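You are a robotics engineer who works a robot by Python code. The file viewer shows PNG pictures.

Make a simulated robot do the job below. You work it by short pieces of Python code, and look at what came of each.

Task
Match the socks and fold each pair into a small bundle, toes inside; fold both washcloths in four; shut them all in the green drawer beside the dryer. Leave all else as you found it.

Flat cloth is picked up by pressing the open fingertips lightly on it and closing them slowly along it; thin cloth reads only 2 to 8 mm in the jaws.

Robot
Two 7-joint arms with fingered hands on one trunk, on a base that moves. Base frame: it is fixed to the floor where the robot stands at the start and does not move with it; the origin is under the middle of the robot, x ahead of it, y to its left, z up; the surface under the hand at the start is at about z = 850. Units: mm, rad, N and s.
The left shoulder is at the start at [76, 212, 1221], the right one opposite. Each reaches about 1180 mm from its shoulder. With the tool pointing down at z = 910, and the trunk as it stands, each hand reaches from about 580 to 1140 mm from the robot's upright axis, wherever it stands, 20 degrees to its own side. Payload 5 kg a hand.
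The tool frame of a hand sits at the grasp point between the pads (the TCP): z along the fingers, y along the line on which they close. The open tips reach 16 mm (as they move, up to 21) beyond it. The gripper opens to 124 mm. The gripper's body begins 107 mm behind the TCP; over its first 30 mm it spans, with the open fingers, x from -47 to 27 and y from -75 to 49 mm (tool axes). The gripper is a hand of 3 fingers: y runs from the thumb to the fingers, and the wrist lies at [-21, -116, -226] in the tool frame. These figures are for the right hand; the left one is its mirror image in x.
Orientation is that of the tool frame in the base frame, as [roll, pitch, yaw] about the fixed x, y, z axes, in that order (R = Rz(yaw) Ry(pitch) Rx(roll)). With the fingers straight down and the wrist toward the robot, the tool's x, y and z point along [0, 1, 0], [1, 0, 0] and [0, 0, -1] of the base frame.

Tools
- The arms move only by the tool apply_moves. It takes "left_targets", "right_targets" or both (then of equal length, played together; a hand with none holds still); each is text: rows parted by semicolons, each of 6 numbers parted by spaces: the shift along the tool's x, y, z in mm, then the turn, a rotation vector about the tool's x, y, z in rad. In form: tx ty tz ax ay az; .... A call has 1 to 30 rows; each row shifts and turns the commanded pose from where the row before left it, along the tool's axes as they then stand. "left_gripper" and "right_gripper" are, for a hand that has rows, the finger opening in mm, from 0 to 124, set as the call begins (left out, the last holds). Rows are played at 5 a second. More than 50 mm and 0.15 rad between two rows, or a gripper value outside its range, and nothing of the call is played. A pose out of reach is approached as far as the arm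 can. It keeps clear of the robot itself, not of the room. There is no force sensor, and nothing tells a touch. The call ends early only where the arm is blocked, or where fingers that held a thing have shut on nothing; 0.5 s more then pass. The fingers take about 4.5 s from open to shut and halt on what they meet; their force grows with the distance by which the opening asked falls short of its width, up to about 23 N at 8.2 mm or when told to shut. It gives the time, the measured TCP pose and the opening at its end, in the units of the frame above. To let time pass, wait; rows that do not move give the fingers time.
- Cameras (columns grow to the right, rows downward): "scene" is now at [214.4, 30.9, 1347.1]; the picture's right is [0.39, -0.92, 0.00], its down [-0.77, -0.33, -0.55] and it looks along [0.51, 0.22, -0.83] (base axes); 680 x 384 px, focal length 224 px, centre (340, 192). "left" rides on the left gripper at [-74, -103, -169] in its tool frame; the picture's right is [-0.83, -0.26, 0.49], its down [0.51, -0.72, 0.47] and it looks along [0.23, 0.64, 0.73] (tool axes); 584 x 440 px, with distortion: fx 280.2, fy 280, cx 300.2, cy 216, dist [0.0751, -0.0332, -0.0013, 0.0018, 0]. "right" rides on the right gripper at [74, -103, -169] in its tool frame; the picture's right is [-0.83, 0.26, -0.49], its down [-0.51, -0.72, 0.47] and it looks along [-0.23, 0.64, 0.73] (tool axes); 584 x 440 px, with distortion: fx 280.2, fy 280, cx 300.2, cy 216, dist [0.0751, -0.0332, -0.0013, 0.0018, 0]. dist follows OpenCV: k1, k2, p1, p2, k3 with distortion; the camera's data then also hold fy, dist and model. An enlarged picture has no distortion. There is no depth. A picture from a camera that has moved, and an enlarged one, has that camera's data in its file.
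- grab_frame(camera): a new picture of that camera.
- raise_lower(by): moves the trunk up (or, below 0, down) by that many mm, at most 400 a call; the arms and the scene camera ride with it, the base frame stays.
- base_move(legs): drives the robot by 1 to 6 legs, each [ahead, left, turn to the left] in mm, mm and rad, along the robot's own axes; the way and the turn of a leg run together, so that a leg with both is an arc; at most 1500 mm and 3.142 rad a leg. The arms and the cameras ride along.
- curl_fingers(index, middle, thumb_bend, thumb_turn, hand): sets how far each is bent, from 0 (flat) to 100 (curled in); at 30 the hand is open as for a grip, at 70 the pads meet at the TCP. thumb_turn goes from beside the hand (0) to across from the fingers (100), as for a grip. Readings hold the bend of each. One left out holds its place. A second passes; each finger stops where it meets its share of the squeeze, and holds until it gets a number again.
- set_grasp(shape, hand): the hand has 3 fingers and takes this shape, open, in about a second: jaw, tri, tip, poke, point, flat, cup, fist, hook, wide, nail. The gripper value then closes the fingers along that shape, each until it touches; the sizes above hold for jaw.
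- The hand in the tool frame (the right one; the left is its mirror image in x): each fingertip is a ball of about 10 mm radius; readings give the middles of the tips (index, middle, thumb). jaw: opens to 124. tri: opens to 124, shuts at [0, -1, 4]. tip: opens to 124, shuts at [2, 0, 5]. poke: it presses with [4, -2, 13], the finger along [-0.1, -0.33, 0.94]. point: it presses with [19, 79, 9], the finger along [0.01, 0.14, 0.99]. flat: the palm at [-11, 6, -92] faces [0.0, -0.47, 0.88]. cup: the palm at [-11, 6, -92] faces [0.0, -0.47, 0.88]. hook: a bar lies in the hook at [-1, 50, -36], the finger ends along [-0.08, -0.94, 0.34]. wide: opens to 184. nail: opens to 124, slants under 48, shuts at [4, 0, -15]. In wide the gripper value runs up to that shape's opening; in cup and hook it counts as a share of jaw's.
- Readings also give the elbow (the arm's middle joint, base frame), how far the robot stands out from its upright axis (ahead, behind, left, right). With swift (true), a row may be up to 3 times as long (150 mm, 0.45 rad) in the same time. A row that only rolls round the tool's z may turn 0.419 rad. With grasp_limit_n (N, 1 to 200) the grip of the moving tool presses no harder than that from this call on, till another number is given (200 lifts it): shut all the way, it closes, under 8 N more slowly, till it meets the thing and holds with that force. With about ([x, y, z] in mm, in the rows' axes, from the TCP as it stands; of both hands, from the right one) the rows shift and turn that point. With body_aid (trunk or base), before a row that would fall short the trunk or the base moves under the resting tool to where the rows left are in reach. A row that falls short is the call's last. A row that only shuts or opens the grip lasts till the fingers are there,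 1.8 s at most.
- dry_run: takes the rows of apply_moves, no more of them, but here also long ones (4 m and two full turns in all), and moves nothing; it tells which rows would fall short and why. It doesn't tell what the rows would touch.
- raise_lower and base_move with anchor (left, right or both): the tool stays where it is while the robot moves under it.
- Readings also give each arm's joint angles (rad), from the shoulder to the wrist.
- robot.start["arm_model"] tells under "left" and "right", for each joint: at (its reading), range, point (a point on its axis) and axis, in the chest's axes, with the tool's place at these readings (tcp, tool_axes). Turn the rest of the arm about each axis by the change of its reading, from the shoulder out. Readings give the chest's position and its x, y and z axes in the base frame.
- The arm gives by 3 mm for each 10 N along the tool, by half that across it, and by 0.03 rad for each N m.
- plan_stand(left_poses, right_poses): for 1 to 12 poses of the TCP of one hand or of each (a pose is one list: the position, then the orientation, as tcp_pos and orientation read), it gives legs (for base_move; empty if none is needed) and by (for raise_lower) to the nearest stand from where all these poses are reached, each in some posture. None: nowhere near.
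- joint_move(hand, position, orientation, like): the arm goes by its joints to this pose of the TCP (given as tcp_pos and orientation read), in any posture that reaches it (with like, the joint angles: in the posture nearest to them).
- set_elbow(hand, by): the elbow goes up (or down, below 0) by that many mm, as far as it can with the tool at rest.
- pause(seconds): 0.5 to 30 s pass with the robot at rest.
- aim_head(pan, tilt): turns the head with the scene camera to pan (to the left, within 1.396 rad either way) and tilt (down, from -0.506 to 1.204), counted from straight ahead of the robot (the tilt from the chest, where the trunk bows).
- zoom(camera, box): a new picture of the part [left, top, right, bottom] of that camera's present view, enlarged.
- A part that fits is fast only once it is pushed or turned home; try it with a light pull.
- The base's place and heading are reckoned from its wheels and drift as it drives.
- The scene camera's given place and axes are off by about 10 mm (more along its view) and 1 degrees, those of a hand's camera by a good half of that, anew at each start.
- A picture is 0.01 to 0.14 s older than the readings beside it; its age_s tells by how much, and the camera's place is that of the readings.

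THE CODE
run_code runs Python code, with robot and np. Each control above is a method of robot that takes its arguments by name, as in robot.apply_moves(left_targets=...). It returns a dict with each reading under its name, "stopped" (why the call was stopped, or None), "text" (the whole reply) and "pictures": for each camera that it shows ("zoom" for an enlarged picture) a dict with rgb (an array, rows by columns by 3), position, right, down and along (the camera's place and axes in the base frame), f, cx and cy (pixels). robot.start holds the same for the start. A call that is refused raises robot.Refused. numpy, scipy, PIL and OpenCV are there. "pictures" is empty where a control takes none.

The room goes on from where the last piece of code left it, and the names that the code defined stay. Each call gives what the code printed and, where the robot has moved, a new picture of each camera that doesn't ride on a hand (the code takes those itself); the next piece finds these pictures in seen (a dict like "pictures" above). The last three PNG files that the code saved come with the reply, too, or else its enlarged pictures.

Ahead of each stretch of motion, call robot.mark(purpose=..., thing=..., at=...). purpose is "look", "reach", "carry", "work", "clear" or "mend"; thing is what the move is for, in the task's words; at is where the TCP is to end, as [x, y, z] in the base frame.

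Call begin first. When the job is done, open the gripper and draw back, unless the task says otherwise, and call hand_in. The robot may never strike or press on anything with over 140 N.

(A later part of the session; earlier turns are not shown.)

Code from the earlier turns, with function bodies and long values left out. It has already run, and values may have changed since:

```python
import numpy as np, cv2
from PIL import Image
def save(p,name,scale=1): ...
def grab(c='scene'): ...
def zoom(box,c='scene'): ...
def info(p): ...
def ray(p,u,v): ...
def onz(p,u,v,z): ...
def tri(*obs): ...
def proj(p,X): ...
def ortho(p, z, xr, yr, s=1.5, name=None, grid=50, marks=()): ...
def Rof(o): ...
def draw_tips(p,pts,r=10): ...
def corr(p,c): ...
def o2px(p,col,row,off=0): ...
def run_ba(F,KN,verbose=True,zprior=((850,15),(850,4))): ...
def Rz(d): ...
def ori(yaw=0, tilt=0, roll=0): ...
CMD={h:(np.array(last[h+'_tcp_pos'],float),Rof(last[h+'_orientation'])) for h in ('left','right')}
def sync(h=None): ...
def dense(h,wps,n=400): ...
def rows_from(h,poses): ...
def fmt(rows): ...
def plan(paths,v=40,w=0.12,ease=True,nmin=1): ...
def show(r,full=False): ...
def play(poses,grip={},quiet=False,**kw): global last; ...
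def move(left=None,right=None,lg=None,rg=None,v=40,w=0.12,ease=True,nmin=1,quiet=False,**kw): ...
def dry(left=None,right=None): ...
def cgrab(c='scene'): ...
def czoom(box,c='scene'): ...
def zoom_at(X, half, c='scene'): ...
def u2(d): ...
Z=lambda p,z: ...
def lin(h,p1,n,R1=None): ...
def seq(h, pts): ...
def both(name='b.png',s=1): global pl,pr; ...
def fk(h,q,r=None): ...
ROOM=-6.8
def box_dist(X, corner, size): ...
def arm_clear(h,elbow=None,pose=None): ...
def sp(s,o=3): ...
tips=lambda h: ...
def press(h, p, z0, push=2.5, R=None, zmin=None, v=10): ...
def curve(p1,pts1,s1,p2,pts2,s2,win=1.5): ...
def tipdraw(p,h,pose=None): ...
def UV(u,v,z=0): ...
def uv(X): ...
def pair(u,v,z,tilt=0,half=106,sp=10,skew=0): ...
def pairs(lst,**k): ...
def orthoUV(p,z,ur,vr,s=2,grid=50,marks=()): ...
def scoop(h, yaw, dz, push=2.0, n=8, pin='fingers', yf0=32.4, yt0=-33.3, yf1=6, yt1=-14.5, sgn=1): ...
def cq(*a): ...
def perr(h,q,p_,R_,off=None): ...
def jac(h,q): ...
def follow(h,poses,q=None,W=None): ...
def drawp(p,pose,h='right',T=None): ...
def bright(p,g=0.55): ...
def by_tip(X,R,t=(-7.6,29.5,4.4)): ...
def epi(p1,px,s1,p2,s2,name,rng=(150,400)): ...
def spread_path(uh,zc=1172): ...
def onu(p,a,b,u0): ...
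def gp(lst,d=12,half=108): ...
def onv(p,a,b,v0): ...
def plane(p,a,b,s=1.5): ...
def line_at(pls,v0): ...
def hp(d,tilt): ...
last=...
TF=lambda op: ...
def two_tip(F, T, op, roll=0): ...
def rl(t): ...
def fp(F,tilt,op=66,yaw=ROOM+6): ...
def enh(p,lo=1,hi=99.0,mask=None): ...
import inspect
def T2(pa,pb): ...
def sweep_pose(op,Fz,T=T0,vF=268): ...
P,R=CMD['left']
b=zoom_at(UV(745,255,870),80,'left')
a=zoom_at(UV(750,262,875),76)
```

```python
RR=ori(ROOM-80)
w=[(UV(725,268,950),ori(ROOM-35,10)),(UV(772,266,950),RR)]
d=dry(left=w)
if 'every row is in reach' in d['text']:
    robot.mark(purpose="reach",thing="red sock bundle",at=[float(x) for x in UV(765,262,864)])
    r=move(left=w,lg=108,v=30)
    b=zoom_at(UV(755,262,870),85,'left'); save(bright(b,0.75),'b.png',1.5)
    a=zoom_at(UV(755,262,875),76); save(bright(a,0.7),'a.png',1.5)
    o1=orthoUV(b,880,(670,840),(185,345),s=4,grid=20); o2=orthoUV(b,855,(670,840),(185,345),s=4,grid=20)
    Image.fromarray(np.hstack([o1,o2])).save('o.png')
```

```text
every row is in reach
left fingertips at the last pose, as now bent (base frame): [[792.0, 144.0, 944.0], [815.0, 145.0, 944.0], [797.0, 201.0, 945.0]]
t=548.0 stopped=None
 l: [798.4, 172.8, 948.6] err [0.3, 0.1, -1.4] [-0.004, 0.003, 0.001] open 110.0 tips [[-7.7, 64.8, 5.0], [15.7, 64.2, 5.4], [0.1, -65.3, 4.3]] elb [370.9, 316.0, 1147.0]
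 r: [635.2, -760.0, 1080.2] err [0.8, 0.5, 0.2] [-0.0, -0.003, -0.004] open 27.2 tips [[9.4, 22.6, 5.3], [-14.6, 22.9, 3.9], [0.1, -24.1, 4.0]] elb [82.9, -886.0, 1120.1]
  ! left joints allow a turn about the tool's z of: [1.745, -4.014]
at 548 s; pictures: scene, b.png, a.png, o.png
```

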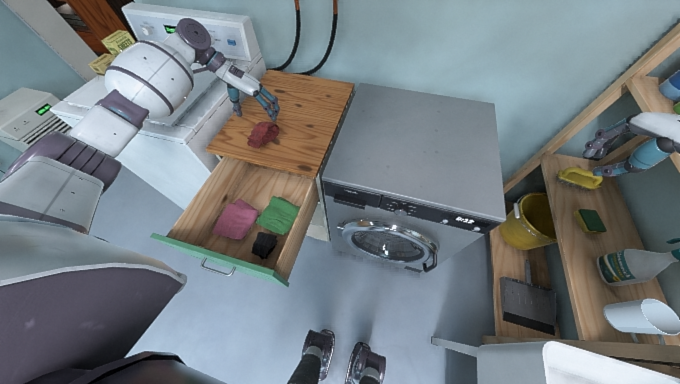

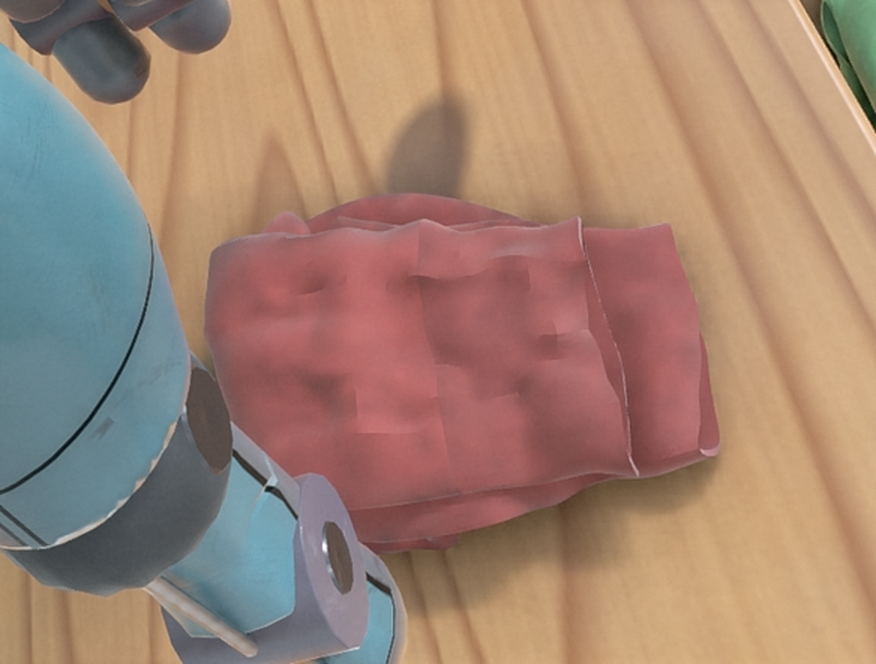

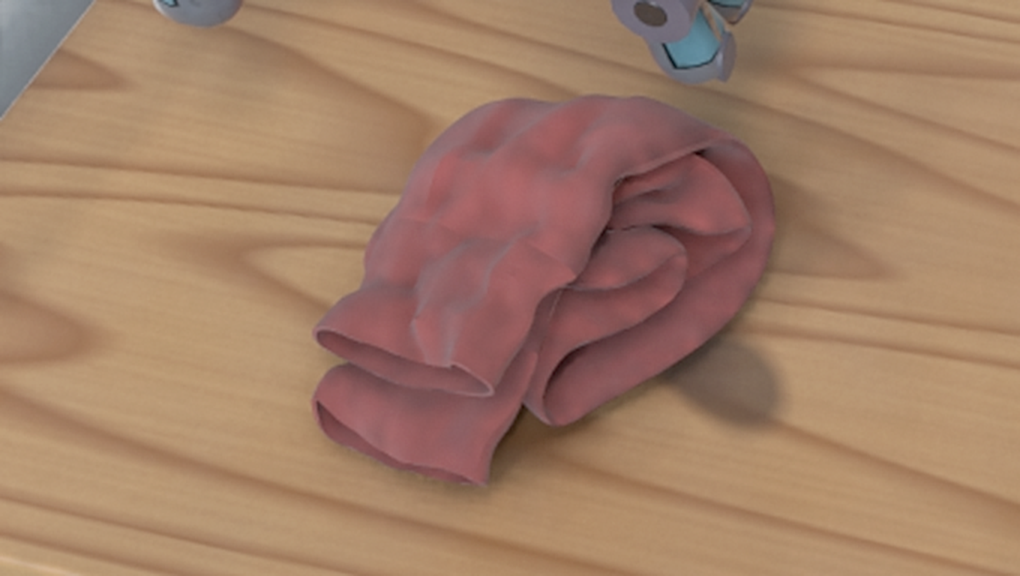

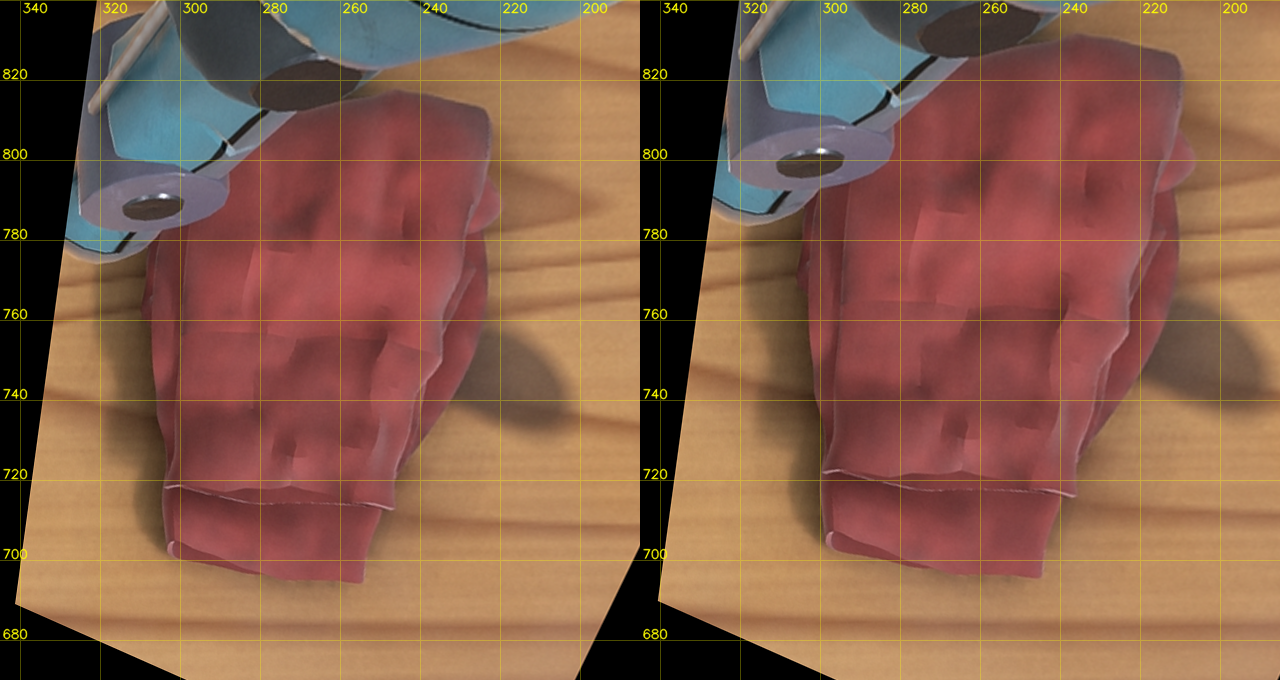

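```python
RR=ori(ROOM-96); GR=UV(768,260,864)
w=[(Z(GR,905),RR),(GR,RR)]
RP=ori(ROOM,15); PR=UV(675,342,638)
carR=[(Z(GR,915),RR),(UV(640,285,930),ori(ROOM-65,4)),(UV(560,315,880),ori(ROOM-30,10)),(UV(560,335,780),ori(ROOM-5,15)),(UV(605,342,700),RP),(UV(665,342,672),RP),(PR,RP)]
d=dry(left=w+carR)
for p,R in carR:
    print(uv(p),'wrist',uv(p+R@[21,-116,-226]).round(0),'cam',uv(p+R@[-74,-103,-169]).round(0),'knuckle',uv(p+R@[0,55,-107]).round(0),'dist',np.linalg.norm(uv(p+R@[21,-116,-226])-[125,-26,1345]).round(0))
```

```text
every row is in reach
left fingertips at the last pose, as now bent (base frame): [[773.0, 243.0, 648.0], [776.0, 267.0, 648.0], [650.0, 266.0, 616.0]]
[768. 260. 915.] wrist [ 801.  373. 1141.] cam [ 705.  370. 1084.] knuckle [ 762.  205. 1022.] dist 811.0
[640. 285. 930.] wrist [ 604.  413. 1147.] cam [ 524.  358. 1091.] knuckle [ 660.  242. 1041.] dist 679.0
[560. 315. 880.] wrist [ 438.  410. 1082.] cam [ 410.  316. 1028.] knuckle [591. 297. 995.] dist 597.0
[560. 335. 780.] wrist [392. 371. 968.] cam [411. 274. 917.] knuckle [585. 333. 898.] dist 609.0
[605. 342. 700.] wrist [434. 363. 888.] cam [462. 268. 837.] knuckle [630. 342. 818.] dist 675.0
[665. 342. 672.] wrist [494. 363. 860.] cam [522. 268. 809.] knuckle [690. 342. 790.] dist 723.0
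[675. 342. 638.] wrist [504. 363. 826.] cam [532. 268. 775.] knuckle [700. 342. 756.] dist 751.0
at 548 s; pictures: scene
```

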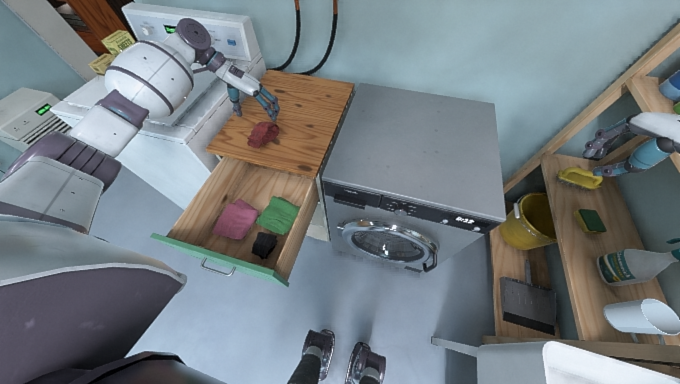

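```python
robot.mark(purpose="reach",thing="red sock bundle",at=[float(x) for x in GR])
r=move(left=w,lg=118,v=22,w=0.1)
print([uv(t).round(0) for t in tips('left')])
b=zoom_at(UV(760,262,870),90,'left'); save(bright(b,0.75),'b.png',1.2)
a=zoom_at(UV(760,262,875),90); save(bright(a,0.7),'a.png',1.5)
```

```text
t=549.6 stopped=None
 l: [793.6, 166.7, 863.1] err [0.2, -0.5, -0.9] [-0.002, -0.002, -0.001] open 118.5 tips [[-8.9, 65.3, 5.4], [16.0, 68.3, 4.9], [-0.6, -69.7, 3.0]] elb [398.9, 280.0, 1124.0]
 r: [635.0, -760.1, 1080.3] err [0.6, 0.4, 0.3] [-0.0, -0.001, -0.004] open 27.2 tips [[9.4, 22.6, 5.3], [-14.6, 22.9, 3.9], [0.1, -24.1, 4.0]] elb [83.1, -885.9, 1118.9]
  ! left joints allow a turn about the tool's z of: [1.571, -3.316]
[array([753., 196., 858.]), array([777., 190., 858.]), array([775., 329., 860.])]
at 550 s; pictures: scene, b.png, a.png
```

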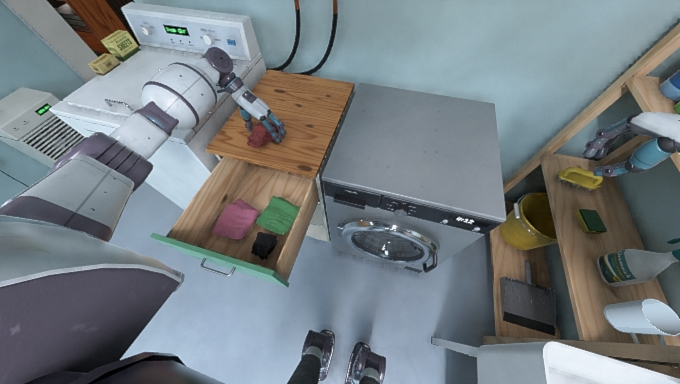

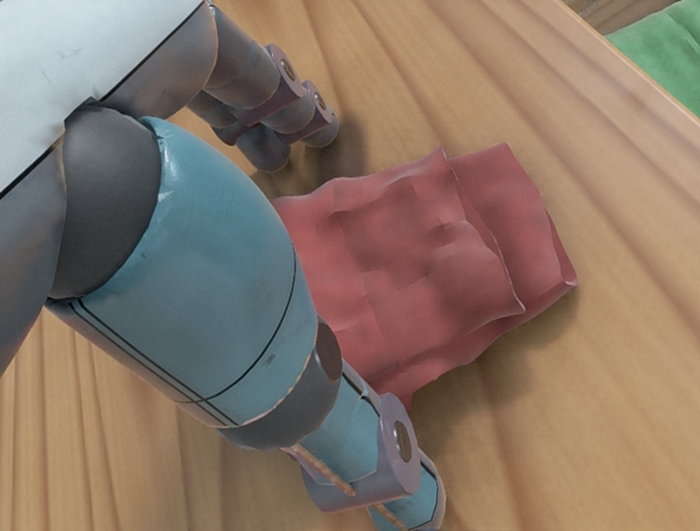

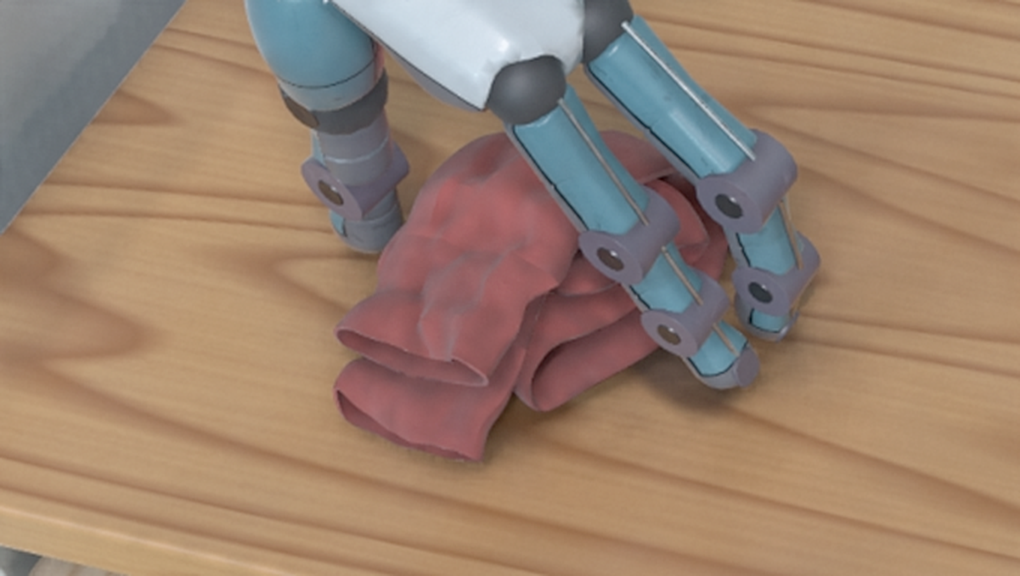

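```python
robot.mark(purpose="reach",thing="red sock bundle",at=[float(x) for x in GR])
r=move(left=[(GR+[0,0,1.0],RR)],lg=44,nmin=14,grasp_limit_n=8)
b=zoom_at(UV(760,262,870),90,'left'); save(bright(b,0.75),'b.png',1.2)
a=zoom_at(UV(760,262,875),90); save(bright(a,0.7),'a.png',1.5)
```

```text
t=554.0 stopped=None
 l: [793.7, 166.7, 863.4] err [0.3, -0.5, -1.6] [0.001, -0.004, -0.001] open 38.2 tips [[-8.2, 28.7, 3.7], [16.1, 24.0, 4.0], [0.4, -30.7, 4.4]] elb [398.8, 281.0, 1124.0]
 r: [635.3, -760.0, 1080.3] err [0.9, 0.5, 0.3] [-0.0, -0.001, -0.004] open 27.2 tips [[9.4, 22.6, 5.3], [-14.6, 22.9, 3.9], [0.1, -24.1, 4.0]] elb [83.1, -885.9, 1118.9]
  ! left joints allow a turn about the tool's z of: [1.571, -3.316]
at 554 s; pictures: scene, b.png, a.png
```

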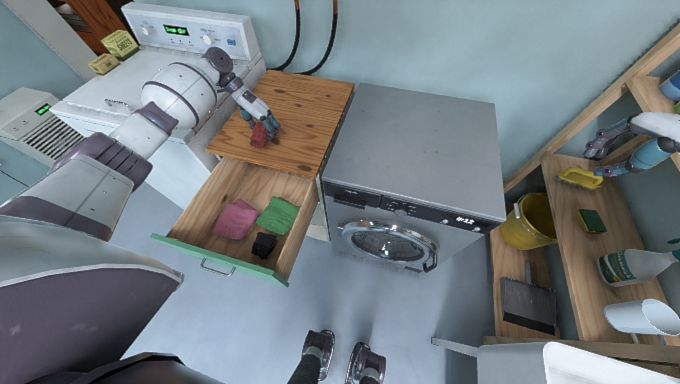

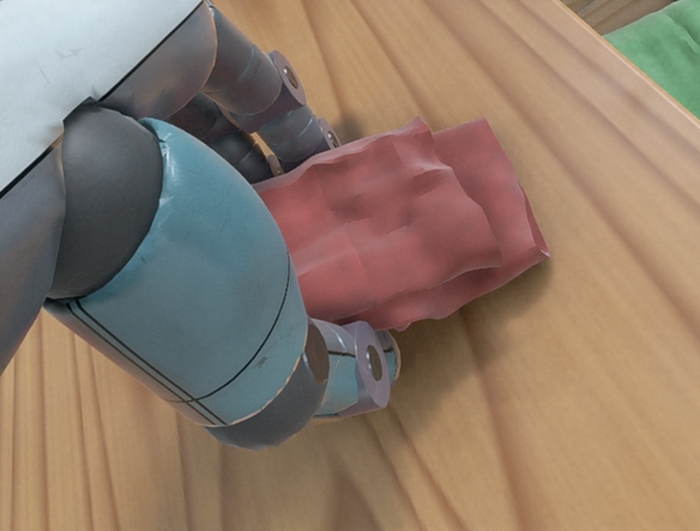

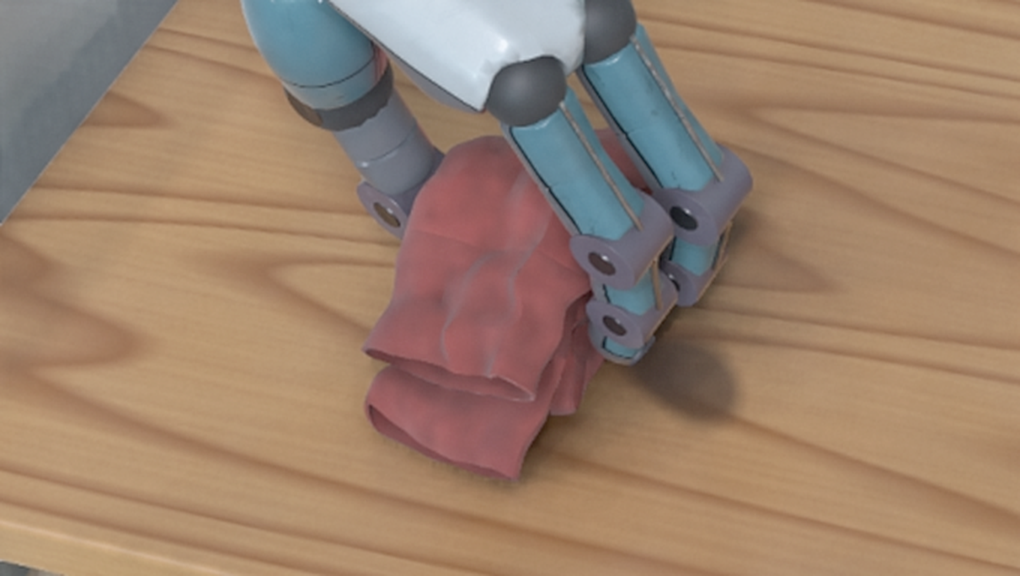

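```python
PR=UV(672,342,638)
robot.mark(purpose="carry",thing="red sock bundle",at=[float(x) for x in PR])
r=move(left=[(UV(764,261,915),RR)],v=20)
b=zoom_at(UV(760,262,915),90,'left'); save(bright(b,0.75),'b.png',1.2)
a=zoom_at(UV(760,262,905),95); save(bright(a,0.7),'a.png',1.5)
```

```text
t=555.1 stopped=None
 l: [789.6, 168.6, 914.1] err [0.1, -0.1, -0.9] [0.001, -0.004, -0.001] open 38.2 tips [[-8.2, 28.7, 3.7], [16.1, 24.0, 4.0], [0.4, -30.7, 4.4]] elb [394.1, 295.1, 1138.8]
 r: [635.1, -759.9, 1079.9] err [0.7, 0.6, -0.1] [-0.0, -0.001, -0.004] open 27.2 tips [[9.4, 22.6, 5.3], [-14.6, 22.9, 3.9], [0.1, -24.1, 4.0]] elb [83.1, -885.9, 1118.9]
  ! left joints allow a turn about the tool's z of: [1.571, -4.189]
at 556 s; pictures: scene, b.png, a.png
```

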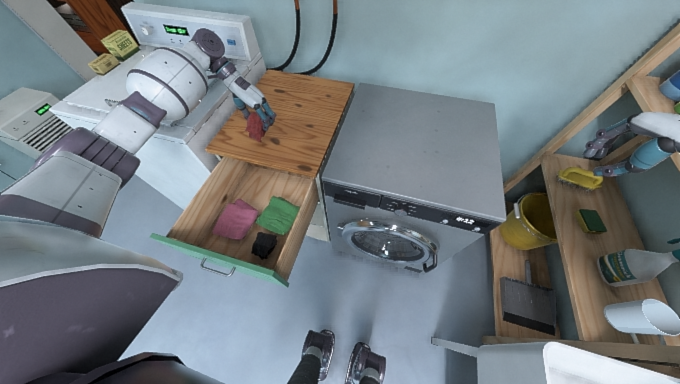

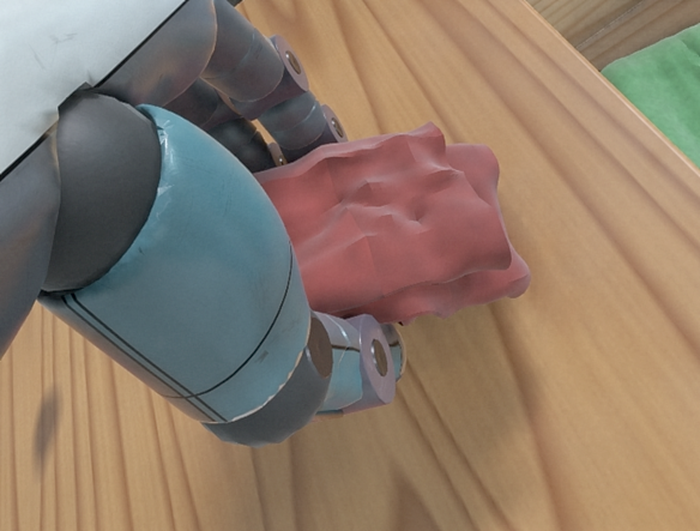

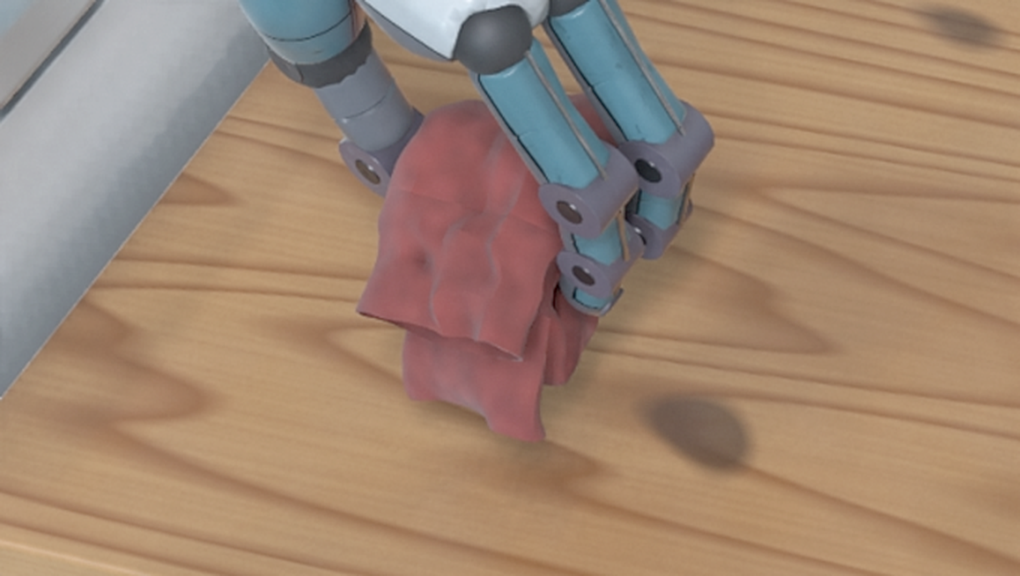

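```python
carR=[(UV(650,283,935),ori(ROOM-68,4)),(UV(560,315,885),ori(ROOM-32,10)),(UV(555,335,780),ori(ROOM-6,15)),(UV(598,342,684),RP)]
r=move(left=carR,v=38,w=0.1)
b=cgrab('left'); save(bright(b,0.65),'b.png',1.5)
a=zoom_at(UV(600,330,720),170); save(bright(a,0.7),'a.png',1.5)
```

```text
t=564.9 stopped=None
 l: [634.2, 267.6, 683.3] err [-0.1, -1.2, -0.7] [0.001, -0.004, 0.003] open 38.2 tips [[-8.2, 28.7, 3.7], [16.5, 23.4, 3.9], [0.4, -30.7, 4.4]] elb [281.0, 403.1, 1262.0]
 r: [634.8, -760.1, 1080.3] err [0.4, 0.4, 0.3] [-0.0, -0.001, -0.004] open 27.2 tips [[9.4, 22.6, 5.3], [-14.6, 22.9, 3.9], [0.1, -24.1, 4.0]] elb [83.1, -885.9, 1118.9]
  ! left joints allow a turn about the tool's z of: [4.887, -0.524]
at 566 s; pictures: scene, b.png, a.png
```

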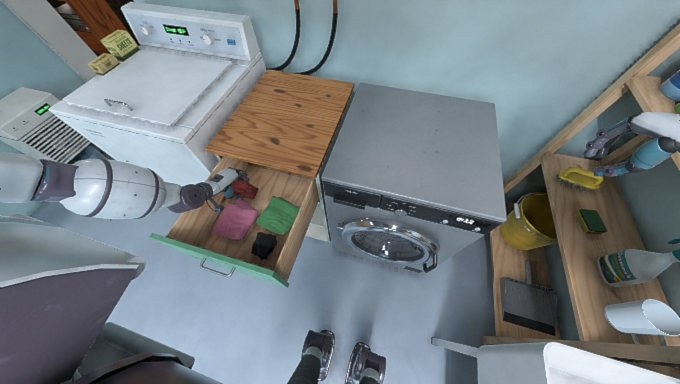

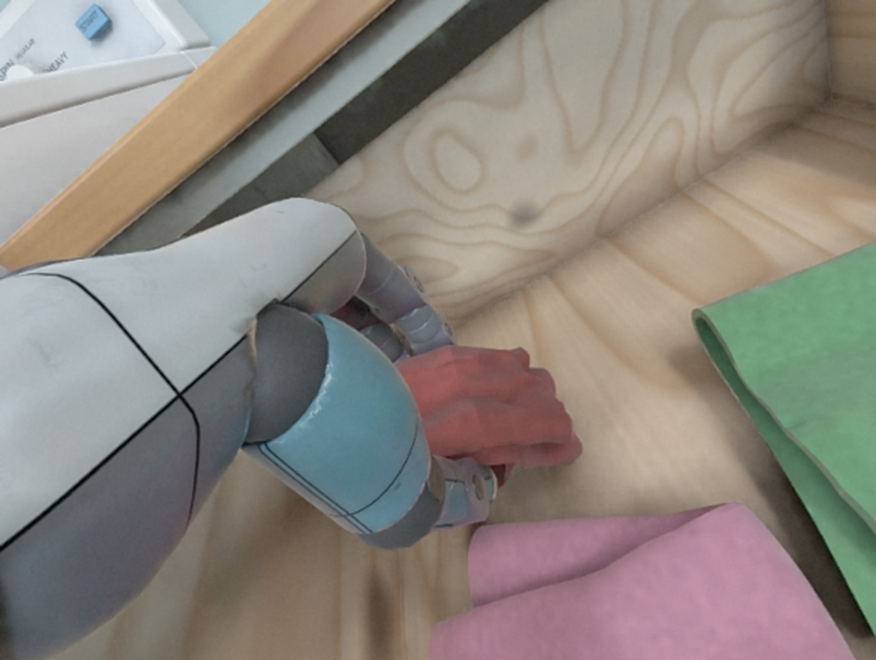

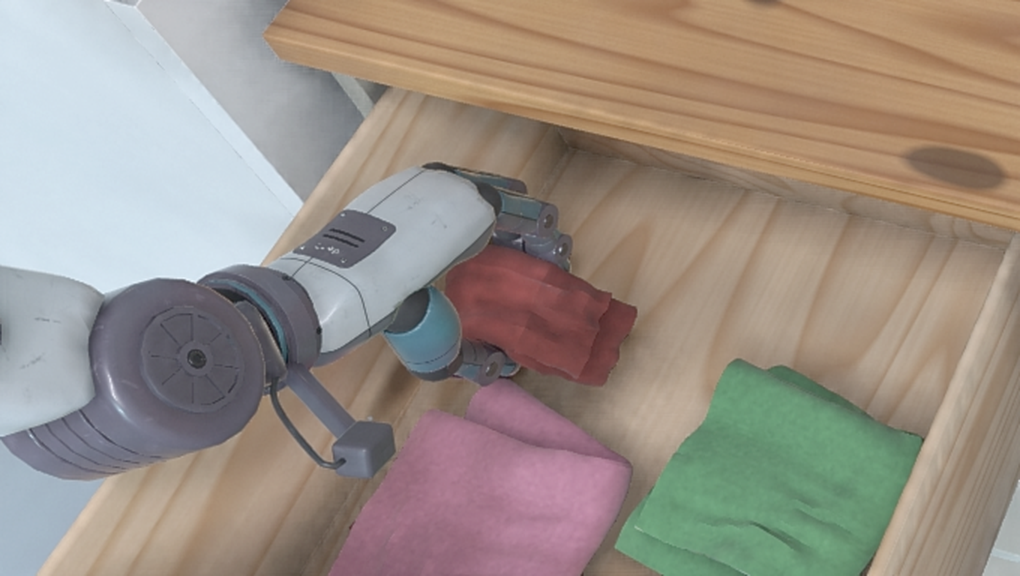

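```python
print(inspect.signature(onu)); print(uv(b['position']))
for n,px in [('top upper edge',(200,80)),('top lower edge',(300,85)),('rail lower edge',(315,133)),('rail lower edge2',(450,22)),('rear wall top',(340,165)),('rear wall bottom',(600,238))]:
    o,d=ray(b,px[0]/1.5,px[1]/1.5); o=uv(o); d=uv(d*1000)/1000
    print(n,[(u,int(o[2]+(u-o[0])*d[2]/d[0]),int(o[1]+(u-o[0])*d[1]/d[0])) for u in (652,675,700,763)])
# silhouette of the hand's back from the scene camera
for px in [(430,163),(470,168),(380,185),(330,222),(290,255)]:
    print(px,uv(onv(a,px[0]/1.5,px[1]/1.5,365)).round(0))
```

```text
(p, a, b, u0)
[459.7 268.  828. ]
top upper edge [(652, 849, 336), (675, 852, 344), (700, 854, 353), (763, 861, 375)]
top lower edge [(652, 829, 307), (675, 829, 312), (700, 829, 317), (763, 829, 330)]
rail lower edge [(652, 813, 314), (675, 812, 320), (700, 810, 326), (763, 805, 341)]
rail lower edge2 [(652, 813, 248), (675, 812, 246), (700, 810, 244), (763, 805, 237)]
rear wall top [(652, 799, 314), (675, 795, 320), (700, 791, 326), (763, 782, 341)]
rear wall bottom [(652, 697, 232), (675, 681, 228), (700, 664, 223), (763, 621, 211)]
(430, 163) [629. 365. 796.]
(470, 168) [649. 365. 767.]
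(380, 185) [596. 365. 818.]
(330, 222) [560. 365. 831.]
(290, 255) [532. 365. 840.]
at 566 s; pictures: none, as the robot has not moved
```

```python
RP2=ori(ROOM,10); PR=UV(668,342,635)
r=move(left=[(UV(632,342,664),ori(ROOM,14)),(UV(662,342,649),ori(ROOM,11)),(PR,RP2)],v=18)
robot.mark(purpose="clear",thing="red sock bundle",at=[float(x) for x in UV(600,345,690)])
r=move(left=[(PR+[0,0,1.5],RP2)],lg=100,nmin=10)
print([uv(t).round(0) for t in tips('left')])
b=cgrab('left'); save(bright(b,0.65),'b.png',1.5)
a=zoom_at(UV(660,335,660),110); save(bright(a,0.65),'a.png',1.5)
```

```text
t=569.8 stopped=None
 l: [704.4, 258.9, 634.3] err [0.6, -1.6, -0.7] [0.004, -0.004, -0.001] open 38.2 tips [[-8.2, 28.7, 3.7], [16.5, 23.4, 3.9], [-0.2, -30.9, 3.1]] elb [340.1, 365.1, 1218.1]
 r: [634.9, -760.3, 1080.2] err [0.5, 0.2, 0.2] [-0.0, -0.001, -0.004] open 27.2 tips [[9.4, 22.6, 5.3], [-14.6, 22.9, 3.9], [0.1, -24.1, 4.0]] elb [83.0, -886.2, 1120.0]
  ! left joints allow a turn about the tool's z of: [0.0, -0.349]
t=572.6 stopped=None
 l: [703.6, 259.5, 637.4] err [-0.2, -1.0, 0.9] [0.016, -0.005, -0.002] open 100.5 tips [[-8.4, 59.1, 4.8], [15.7, 58.5, 5.4], [-0.5, -61.1, 3.0]] elb [340.1, 365.9, 1220.9]
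 r: [634.8, -760.7, 1080.4] err [0.4, -0.2, 0.4] [-0.0, -0.001, -0.004] open 27.2 tips [[9.4, 22.6, 5.3], [-14.6, 22.9, 3.9], [0.1, -24.1, 4.0]] elb [83.0, -886.2, 1120.0]
  ! left joints allow a turn about the tool's z of: [0.0, -0.349]
[array([727., 333., 642.]), array([726., 357., 641.]), array([608., 340., 625.])]
at 573 s; pictures: scene, b.png, a.png
```

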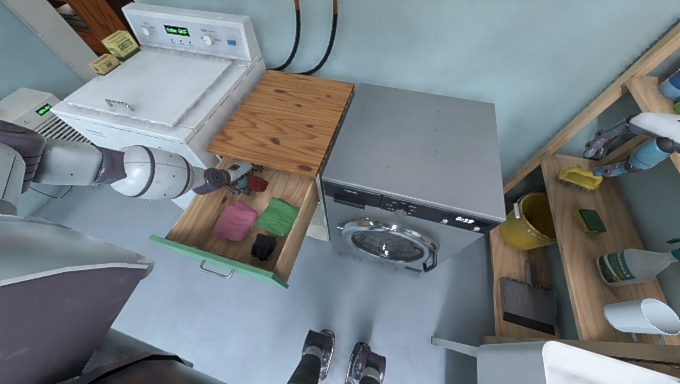

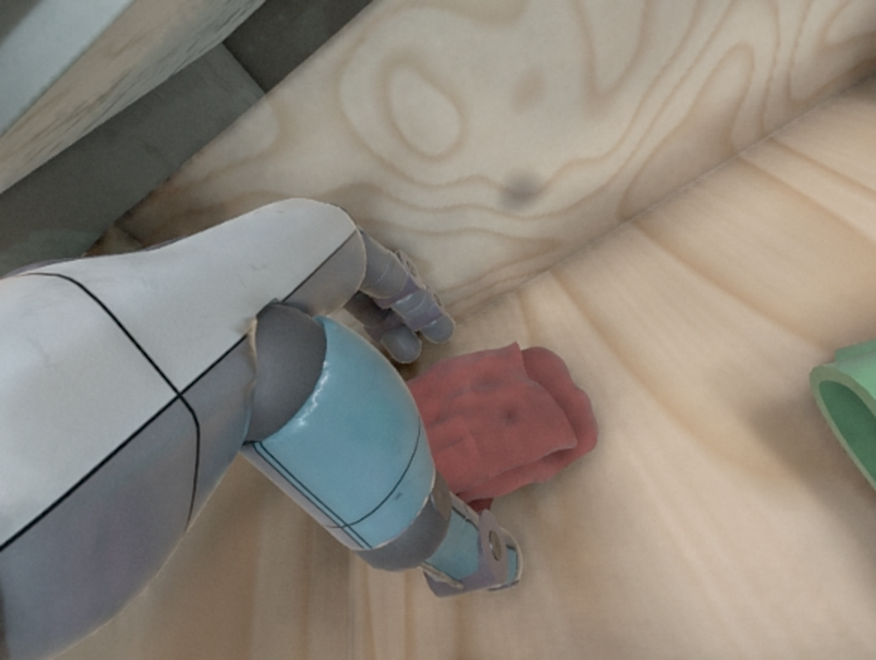

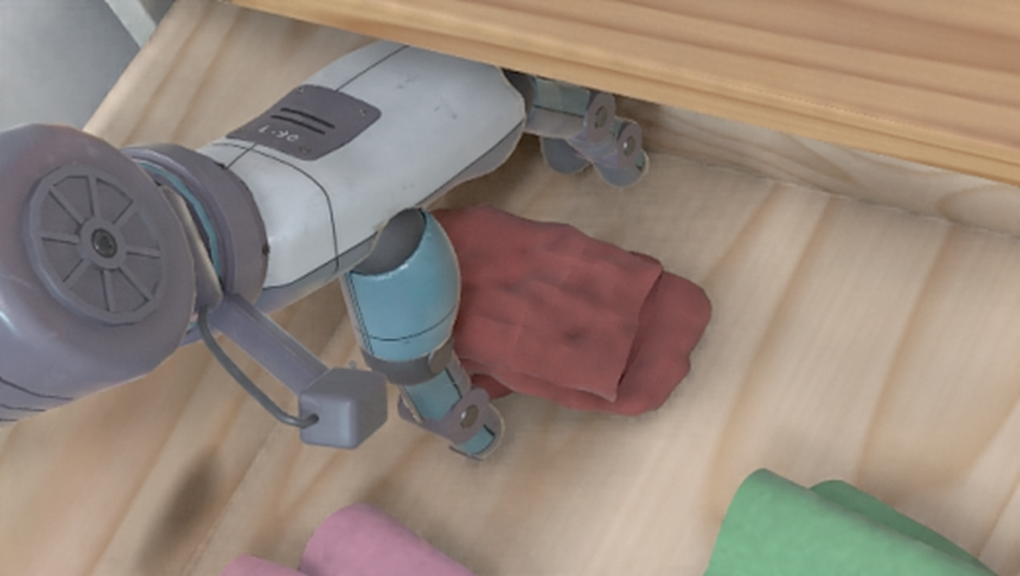

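```python
w=[(UV(665,342,652),ori(ROOM,14)),(UV(659,342,669),ori(ROOM,20)),(UV(630,343,682),ori(ROOM,20)),(UV(575,346,700),ori(ROOM,10)),(UV(545,350,700),ori(ROOM,-4))]
d=dry(left=w)
if 'every row is in reach' in d['text']:
    robot.mark(purpose="clear",thing="red sock bundle",at=[float(x) for x in w[-1][0]])
    r=move(left=w,v=18,w=0.08)
    print([uv(t).round(0) for t in tips('left')])
    b=cgrab('left'); save(bright(b,0.65),'b.png',1.5)
    a=zoom_at(UV(590,335,640),150); save(bright(a,0.65),'a.png',1.5)
    Image.fromarray(orthoUV(bright(a,0.65),622,(380,760),(200,450),s=2.4,grid=20)).save('o.png')
```

```text
left hand would fall short: row 5 (row 5: joint 3, 5 at its end (1 is at the shoulder); short by 4.0 mm and 0.035 rad; another posture of the arm reaches the last pose; with body_aid the robot looks for a place from which the rows are in reach)
left fingertips at the last pose, as now bent (base frame): [[640.0, 267.0, 690.0], [643.0, 291.0, 690.0], [522.0, 289.0, 700.0]]
at 573 s; pictures: scene
```

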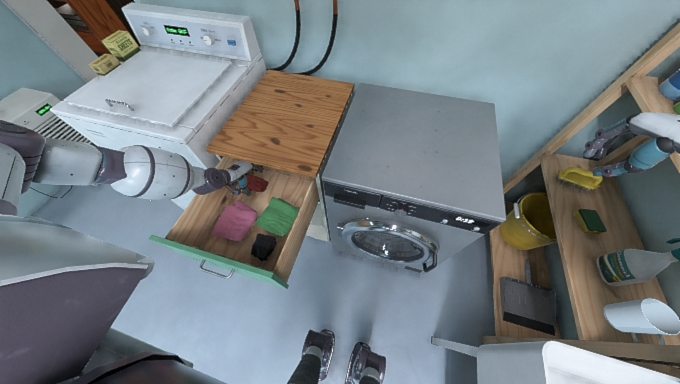

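```python
print(last['left_joint angles']); print([j['range'] for j in robot.start['arm_model']['left']['joints']] if 'joints' in robot.start['arm_model']['left'] else robot.start['arm_model']['left'].keys())
for yaw in (-8,-15,-25):
    Pq=two_tip(UV(597,345,624),UV(597-85*np.cos(np.radians(yaw)),345-85*np.sin(np.radians(yaw)),642),66)
    w=[(UV(665,342,652),ori(ROOM,14)),(UV(659,342,669),ori(ROOM,20)),(UV(630,343,682),ori(ROOM-2,20)),(UV(575,346,700),ori(ROOM+yaw/2,10)),(Z(Pq[0],690),Pq[1]),Pq]
    print(yaw,uv(Pq[0])); d=dry(left=w)
```

```text
[1.299, 1.182, -2.093, 1.403, 2.276, 0.332, -0.532]
dict_keys(['at', 'range', 'point', 'axis', 'slides', 'tcp', 'tool_axes'])
-8 [555.8 349.3 637.4]
left hand would fall short: row 5, 6 (row 5: joint 3, 5 at its end (1 is at the shoulder); short by 7.0 mm and 0.14 rad; another posture of the arm reaches the last pose; with body_aid the robot looks for a place from which the rows are in reach)
left fingertips at the last pose, as now bent (base frame): [[646.0, 257.0, 619.0], [652.0, 280.0, 619.0], [535.0, 295.0, 646.0]]
-15 [556.6 354.3 637.4]
left hand would fall short: row 5, 6 (row 5: joint 3, 5 at its end (1 is at the shoulder); short by 6.0 mm and 0.122 rad; another posture of the arm reaches the last pose; with body_aid the robot looks for a place from which the rows are in reach)
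left fingertips at the last pose, as now bent (base frame): [[644.0, 256.0, 619.0], [653.0, 278.0, 619.0], [539.0, 307.0, 646.0]]
-25 [558.8 361.1 637.4]
every row is in reach
left fingertips at the last pose, as now bent (base frame): [[642.0, 254.0, 619.0], [654.0, 275.0, 619.0], [547.0, 323.0, 646.0]]
at 573 s; pictures: scene
```

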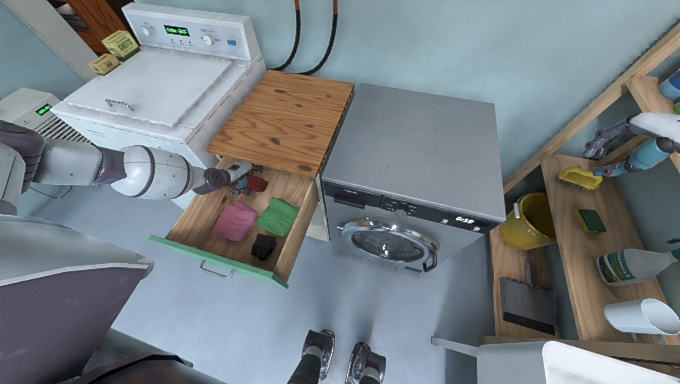

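```python
w=[(UV(665,342,652),ori(ROOM,14)),(UV(659,342,669),ori(ROOM,20)),(UV(630,343,682),ori(ROOM-2,20)),(UV(575,348,702),ori(ROOM-14,10)),(UV(548,358,700),ori(ROOM-25,-6))]
d=dry(left=w)
if 'every row is in reach' in d['text']:
    robot.mark(purpose="clear",thing="red sock bundle",at=[float(x) for x in w[-1][0]])
    r=move(left=w,v=18,w=0.08)
    print([uv(t).round(0) for t in tips('left')], last['left_joint angles'])
    b=cgrab('left'); save(bright(b,0.65),'b.png',1.5)
    a=zoom_at(UV(590,335,640),150); save(bright(a,0.65),'a.png',1.5)
    Image.fromarray(orthoUV(bright(a,0.65),622,(380,760),(200,450),s=2.4,grid=20)).save('o.png')
```

```text
every row is in reach
left fingertips at the last pose, as now bent (base frame): [[632.0, 252.0, 688.0], [645.0, 272.0, 688.0], [535.0, 321.0, 702.0]]
t=577.5 stopped=None
 l: [587.1, 290.3, 698.9] err [0.6, -0.3, -1.1] [-0.003, -0.002, -0.003] open 102.5 tips [[-8.4, 59.1, 4.8], [15.8, 59.0, 5.1], [0.3, -60.9, 4.1]] elb [182.0, 417.0, 1216.0]
 r: [635.5, -760.3, 1080.2] err [1.1, 0.2, 0.2] [-0.0, -0.001, -0.004] open 27.2 tips [[9.4, 22.6, 5.3], [-14.6, 22.9, 3.9], [0.1, -24.1, 4.0]] elb [83.0, -886.2, 1120.0]
  ! left joints allow a turn about the tool's z of: [2.793, 0.0]
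[array([598., 326., 688.]), array([608., 348., 688.]), array([493., 384., 701.])] [0.087, 1.346, -0.511, 1.585, 1.644, -0.403, -0.579]
at 578 s; pictures: scene, b.png, a.png, o.png
```

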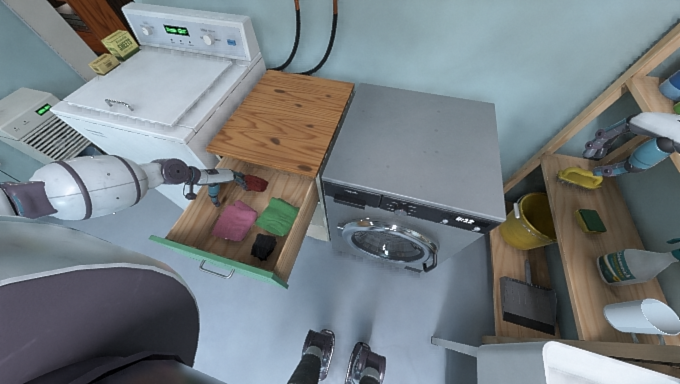

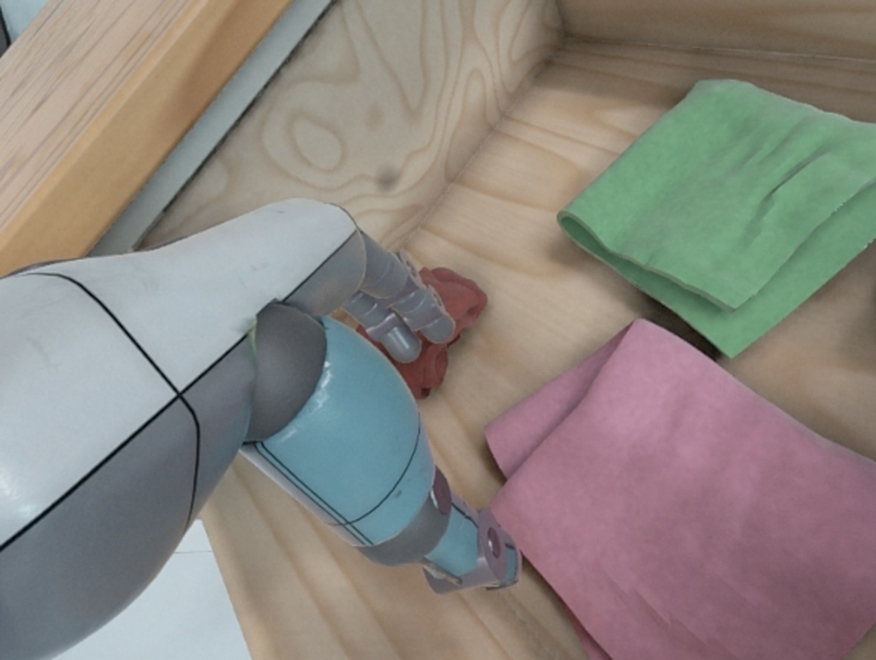

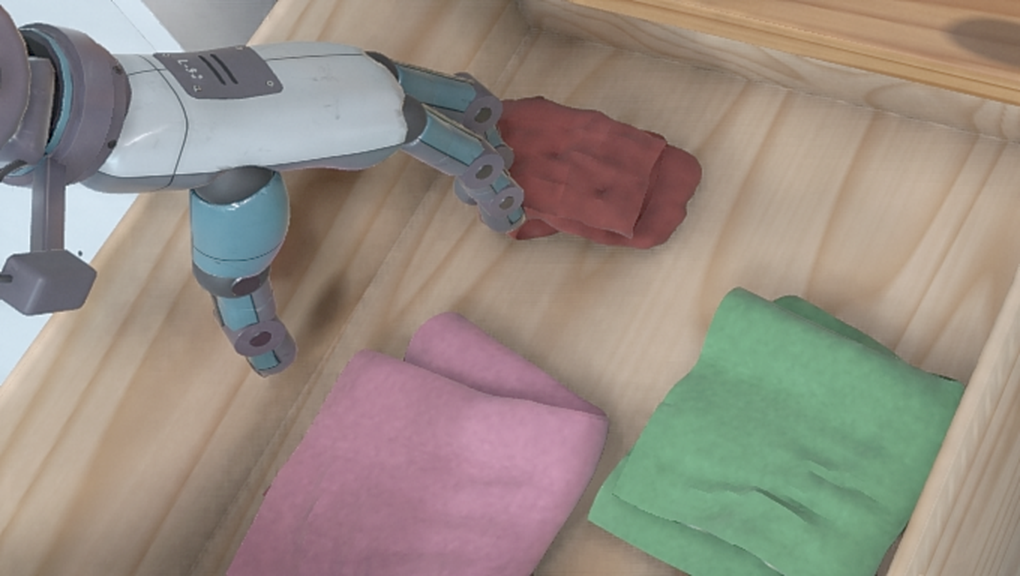

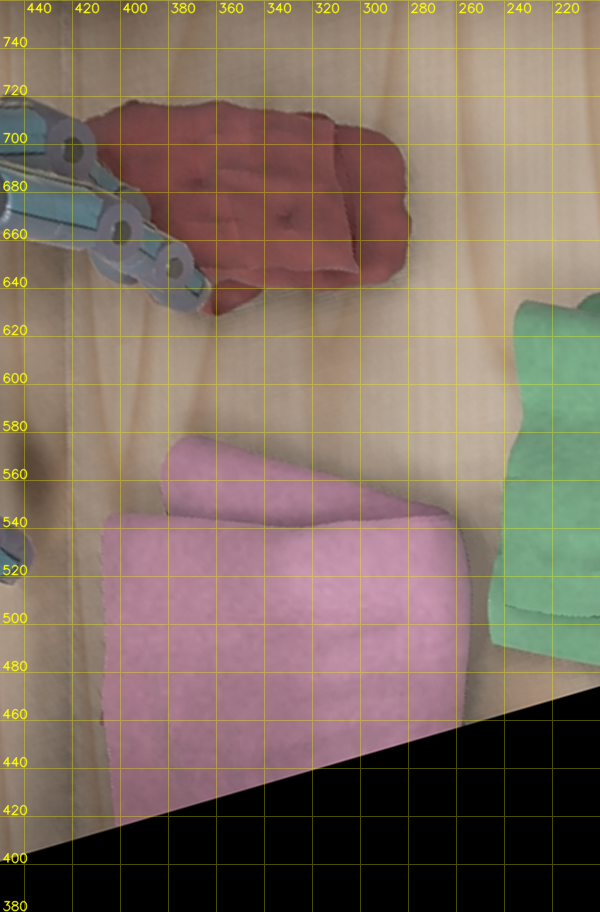

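```python
a=zoom_at(UV(660,345,630),62); save(bright(a,0.55),'a.png',1.5)
b=zoom_at(UV(650,345,630),55,'left'); save(bright(b,0.55),'b.png',1.3)
```

```text
at 578 s; pictures: a.png, b.png
```

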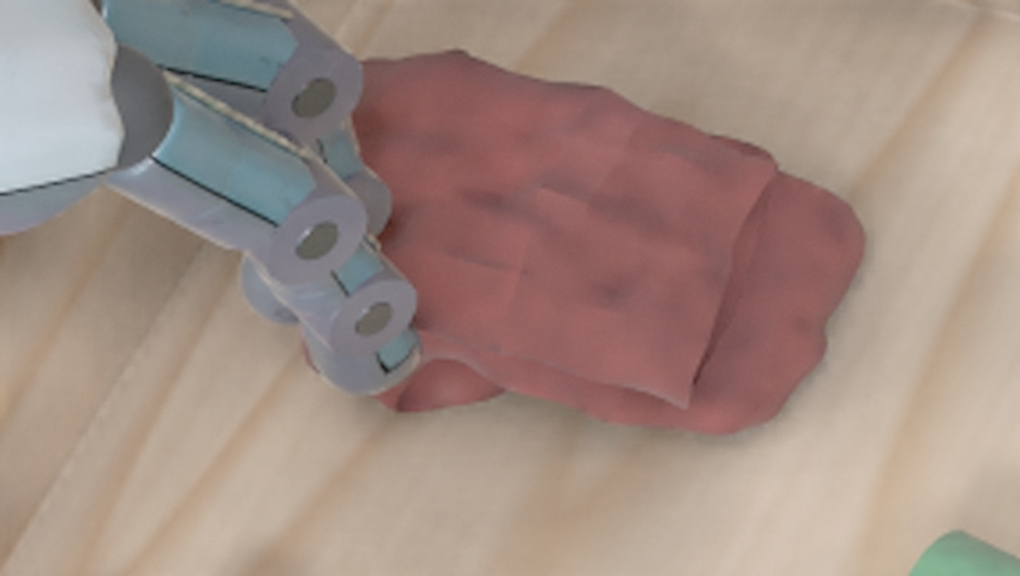

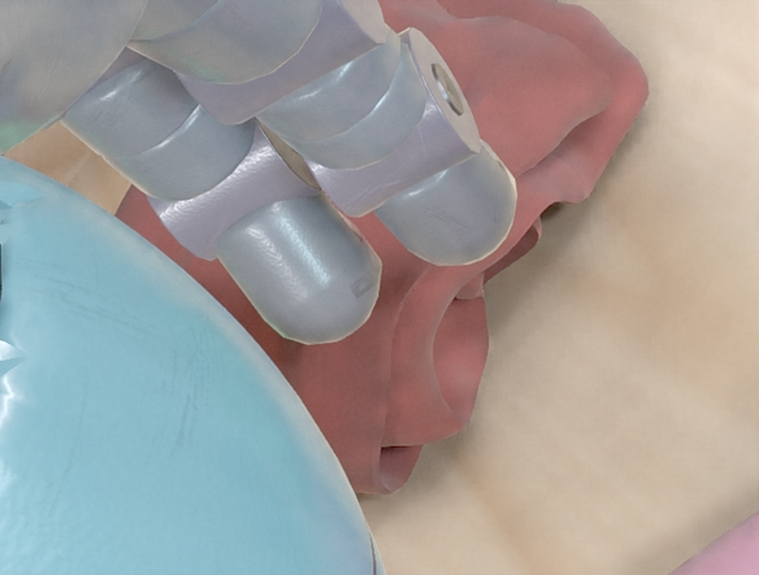

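```python
a=zoom_at(UV(490,330,630),110); save(bright(a,0.7),'a.png',1.5)
b=zoom_at(UV(500,330,630),95,'left'); save(bright(b,0.7),'b.png',1.5)
```

```text
at 578 s; pictures: a.png, b.png
```

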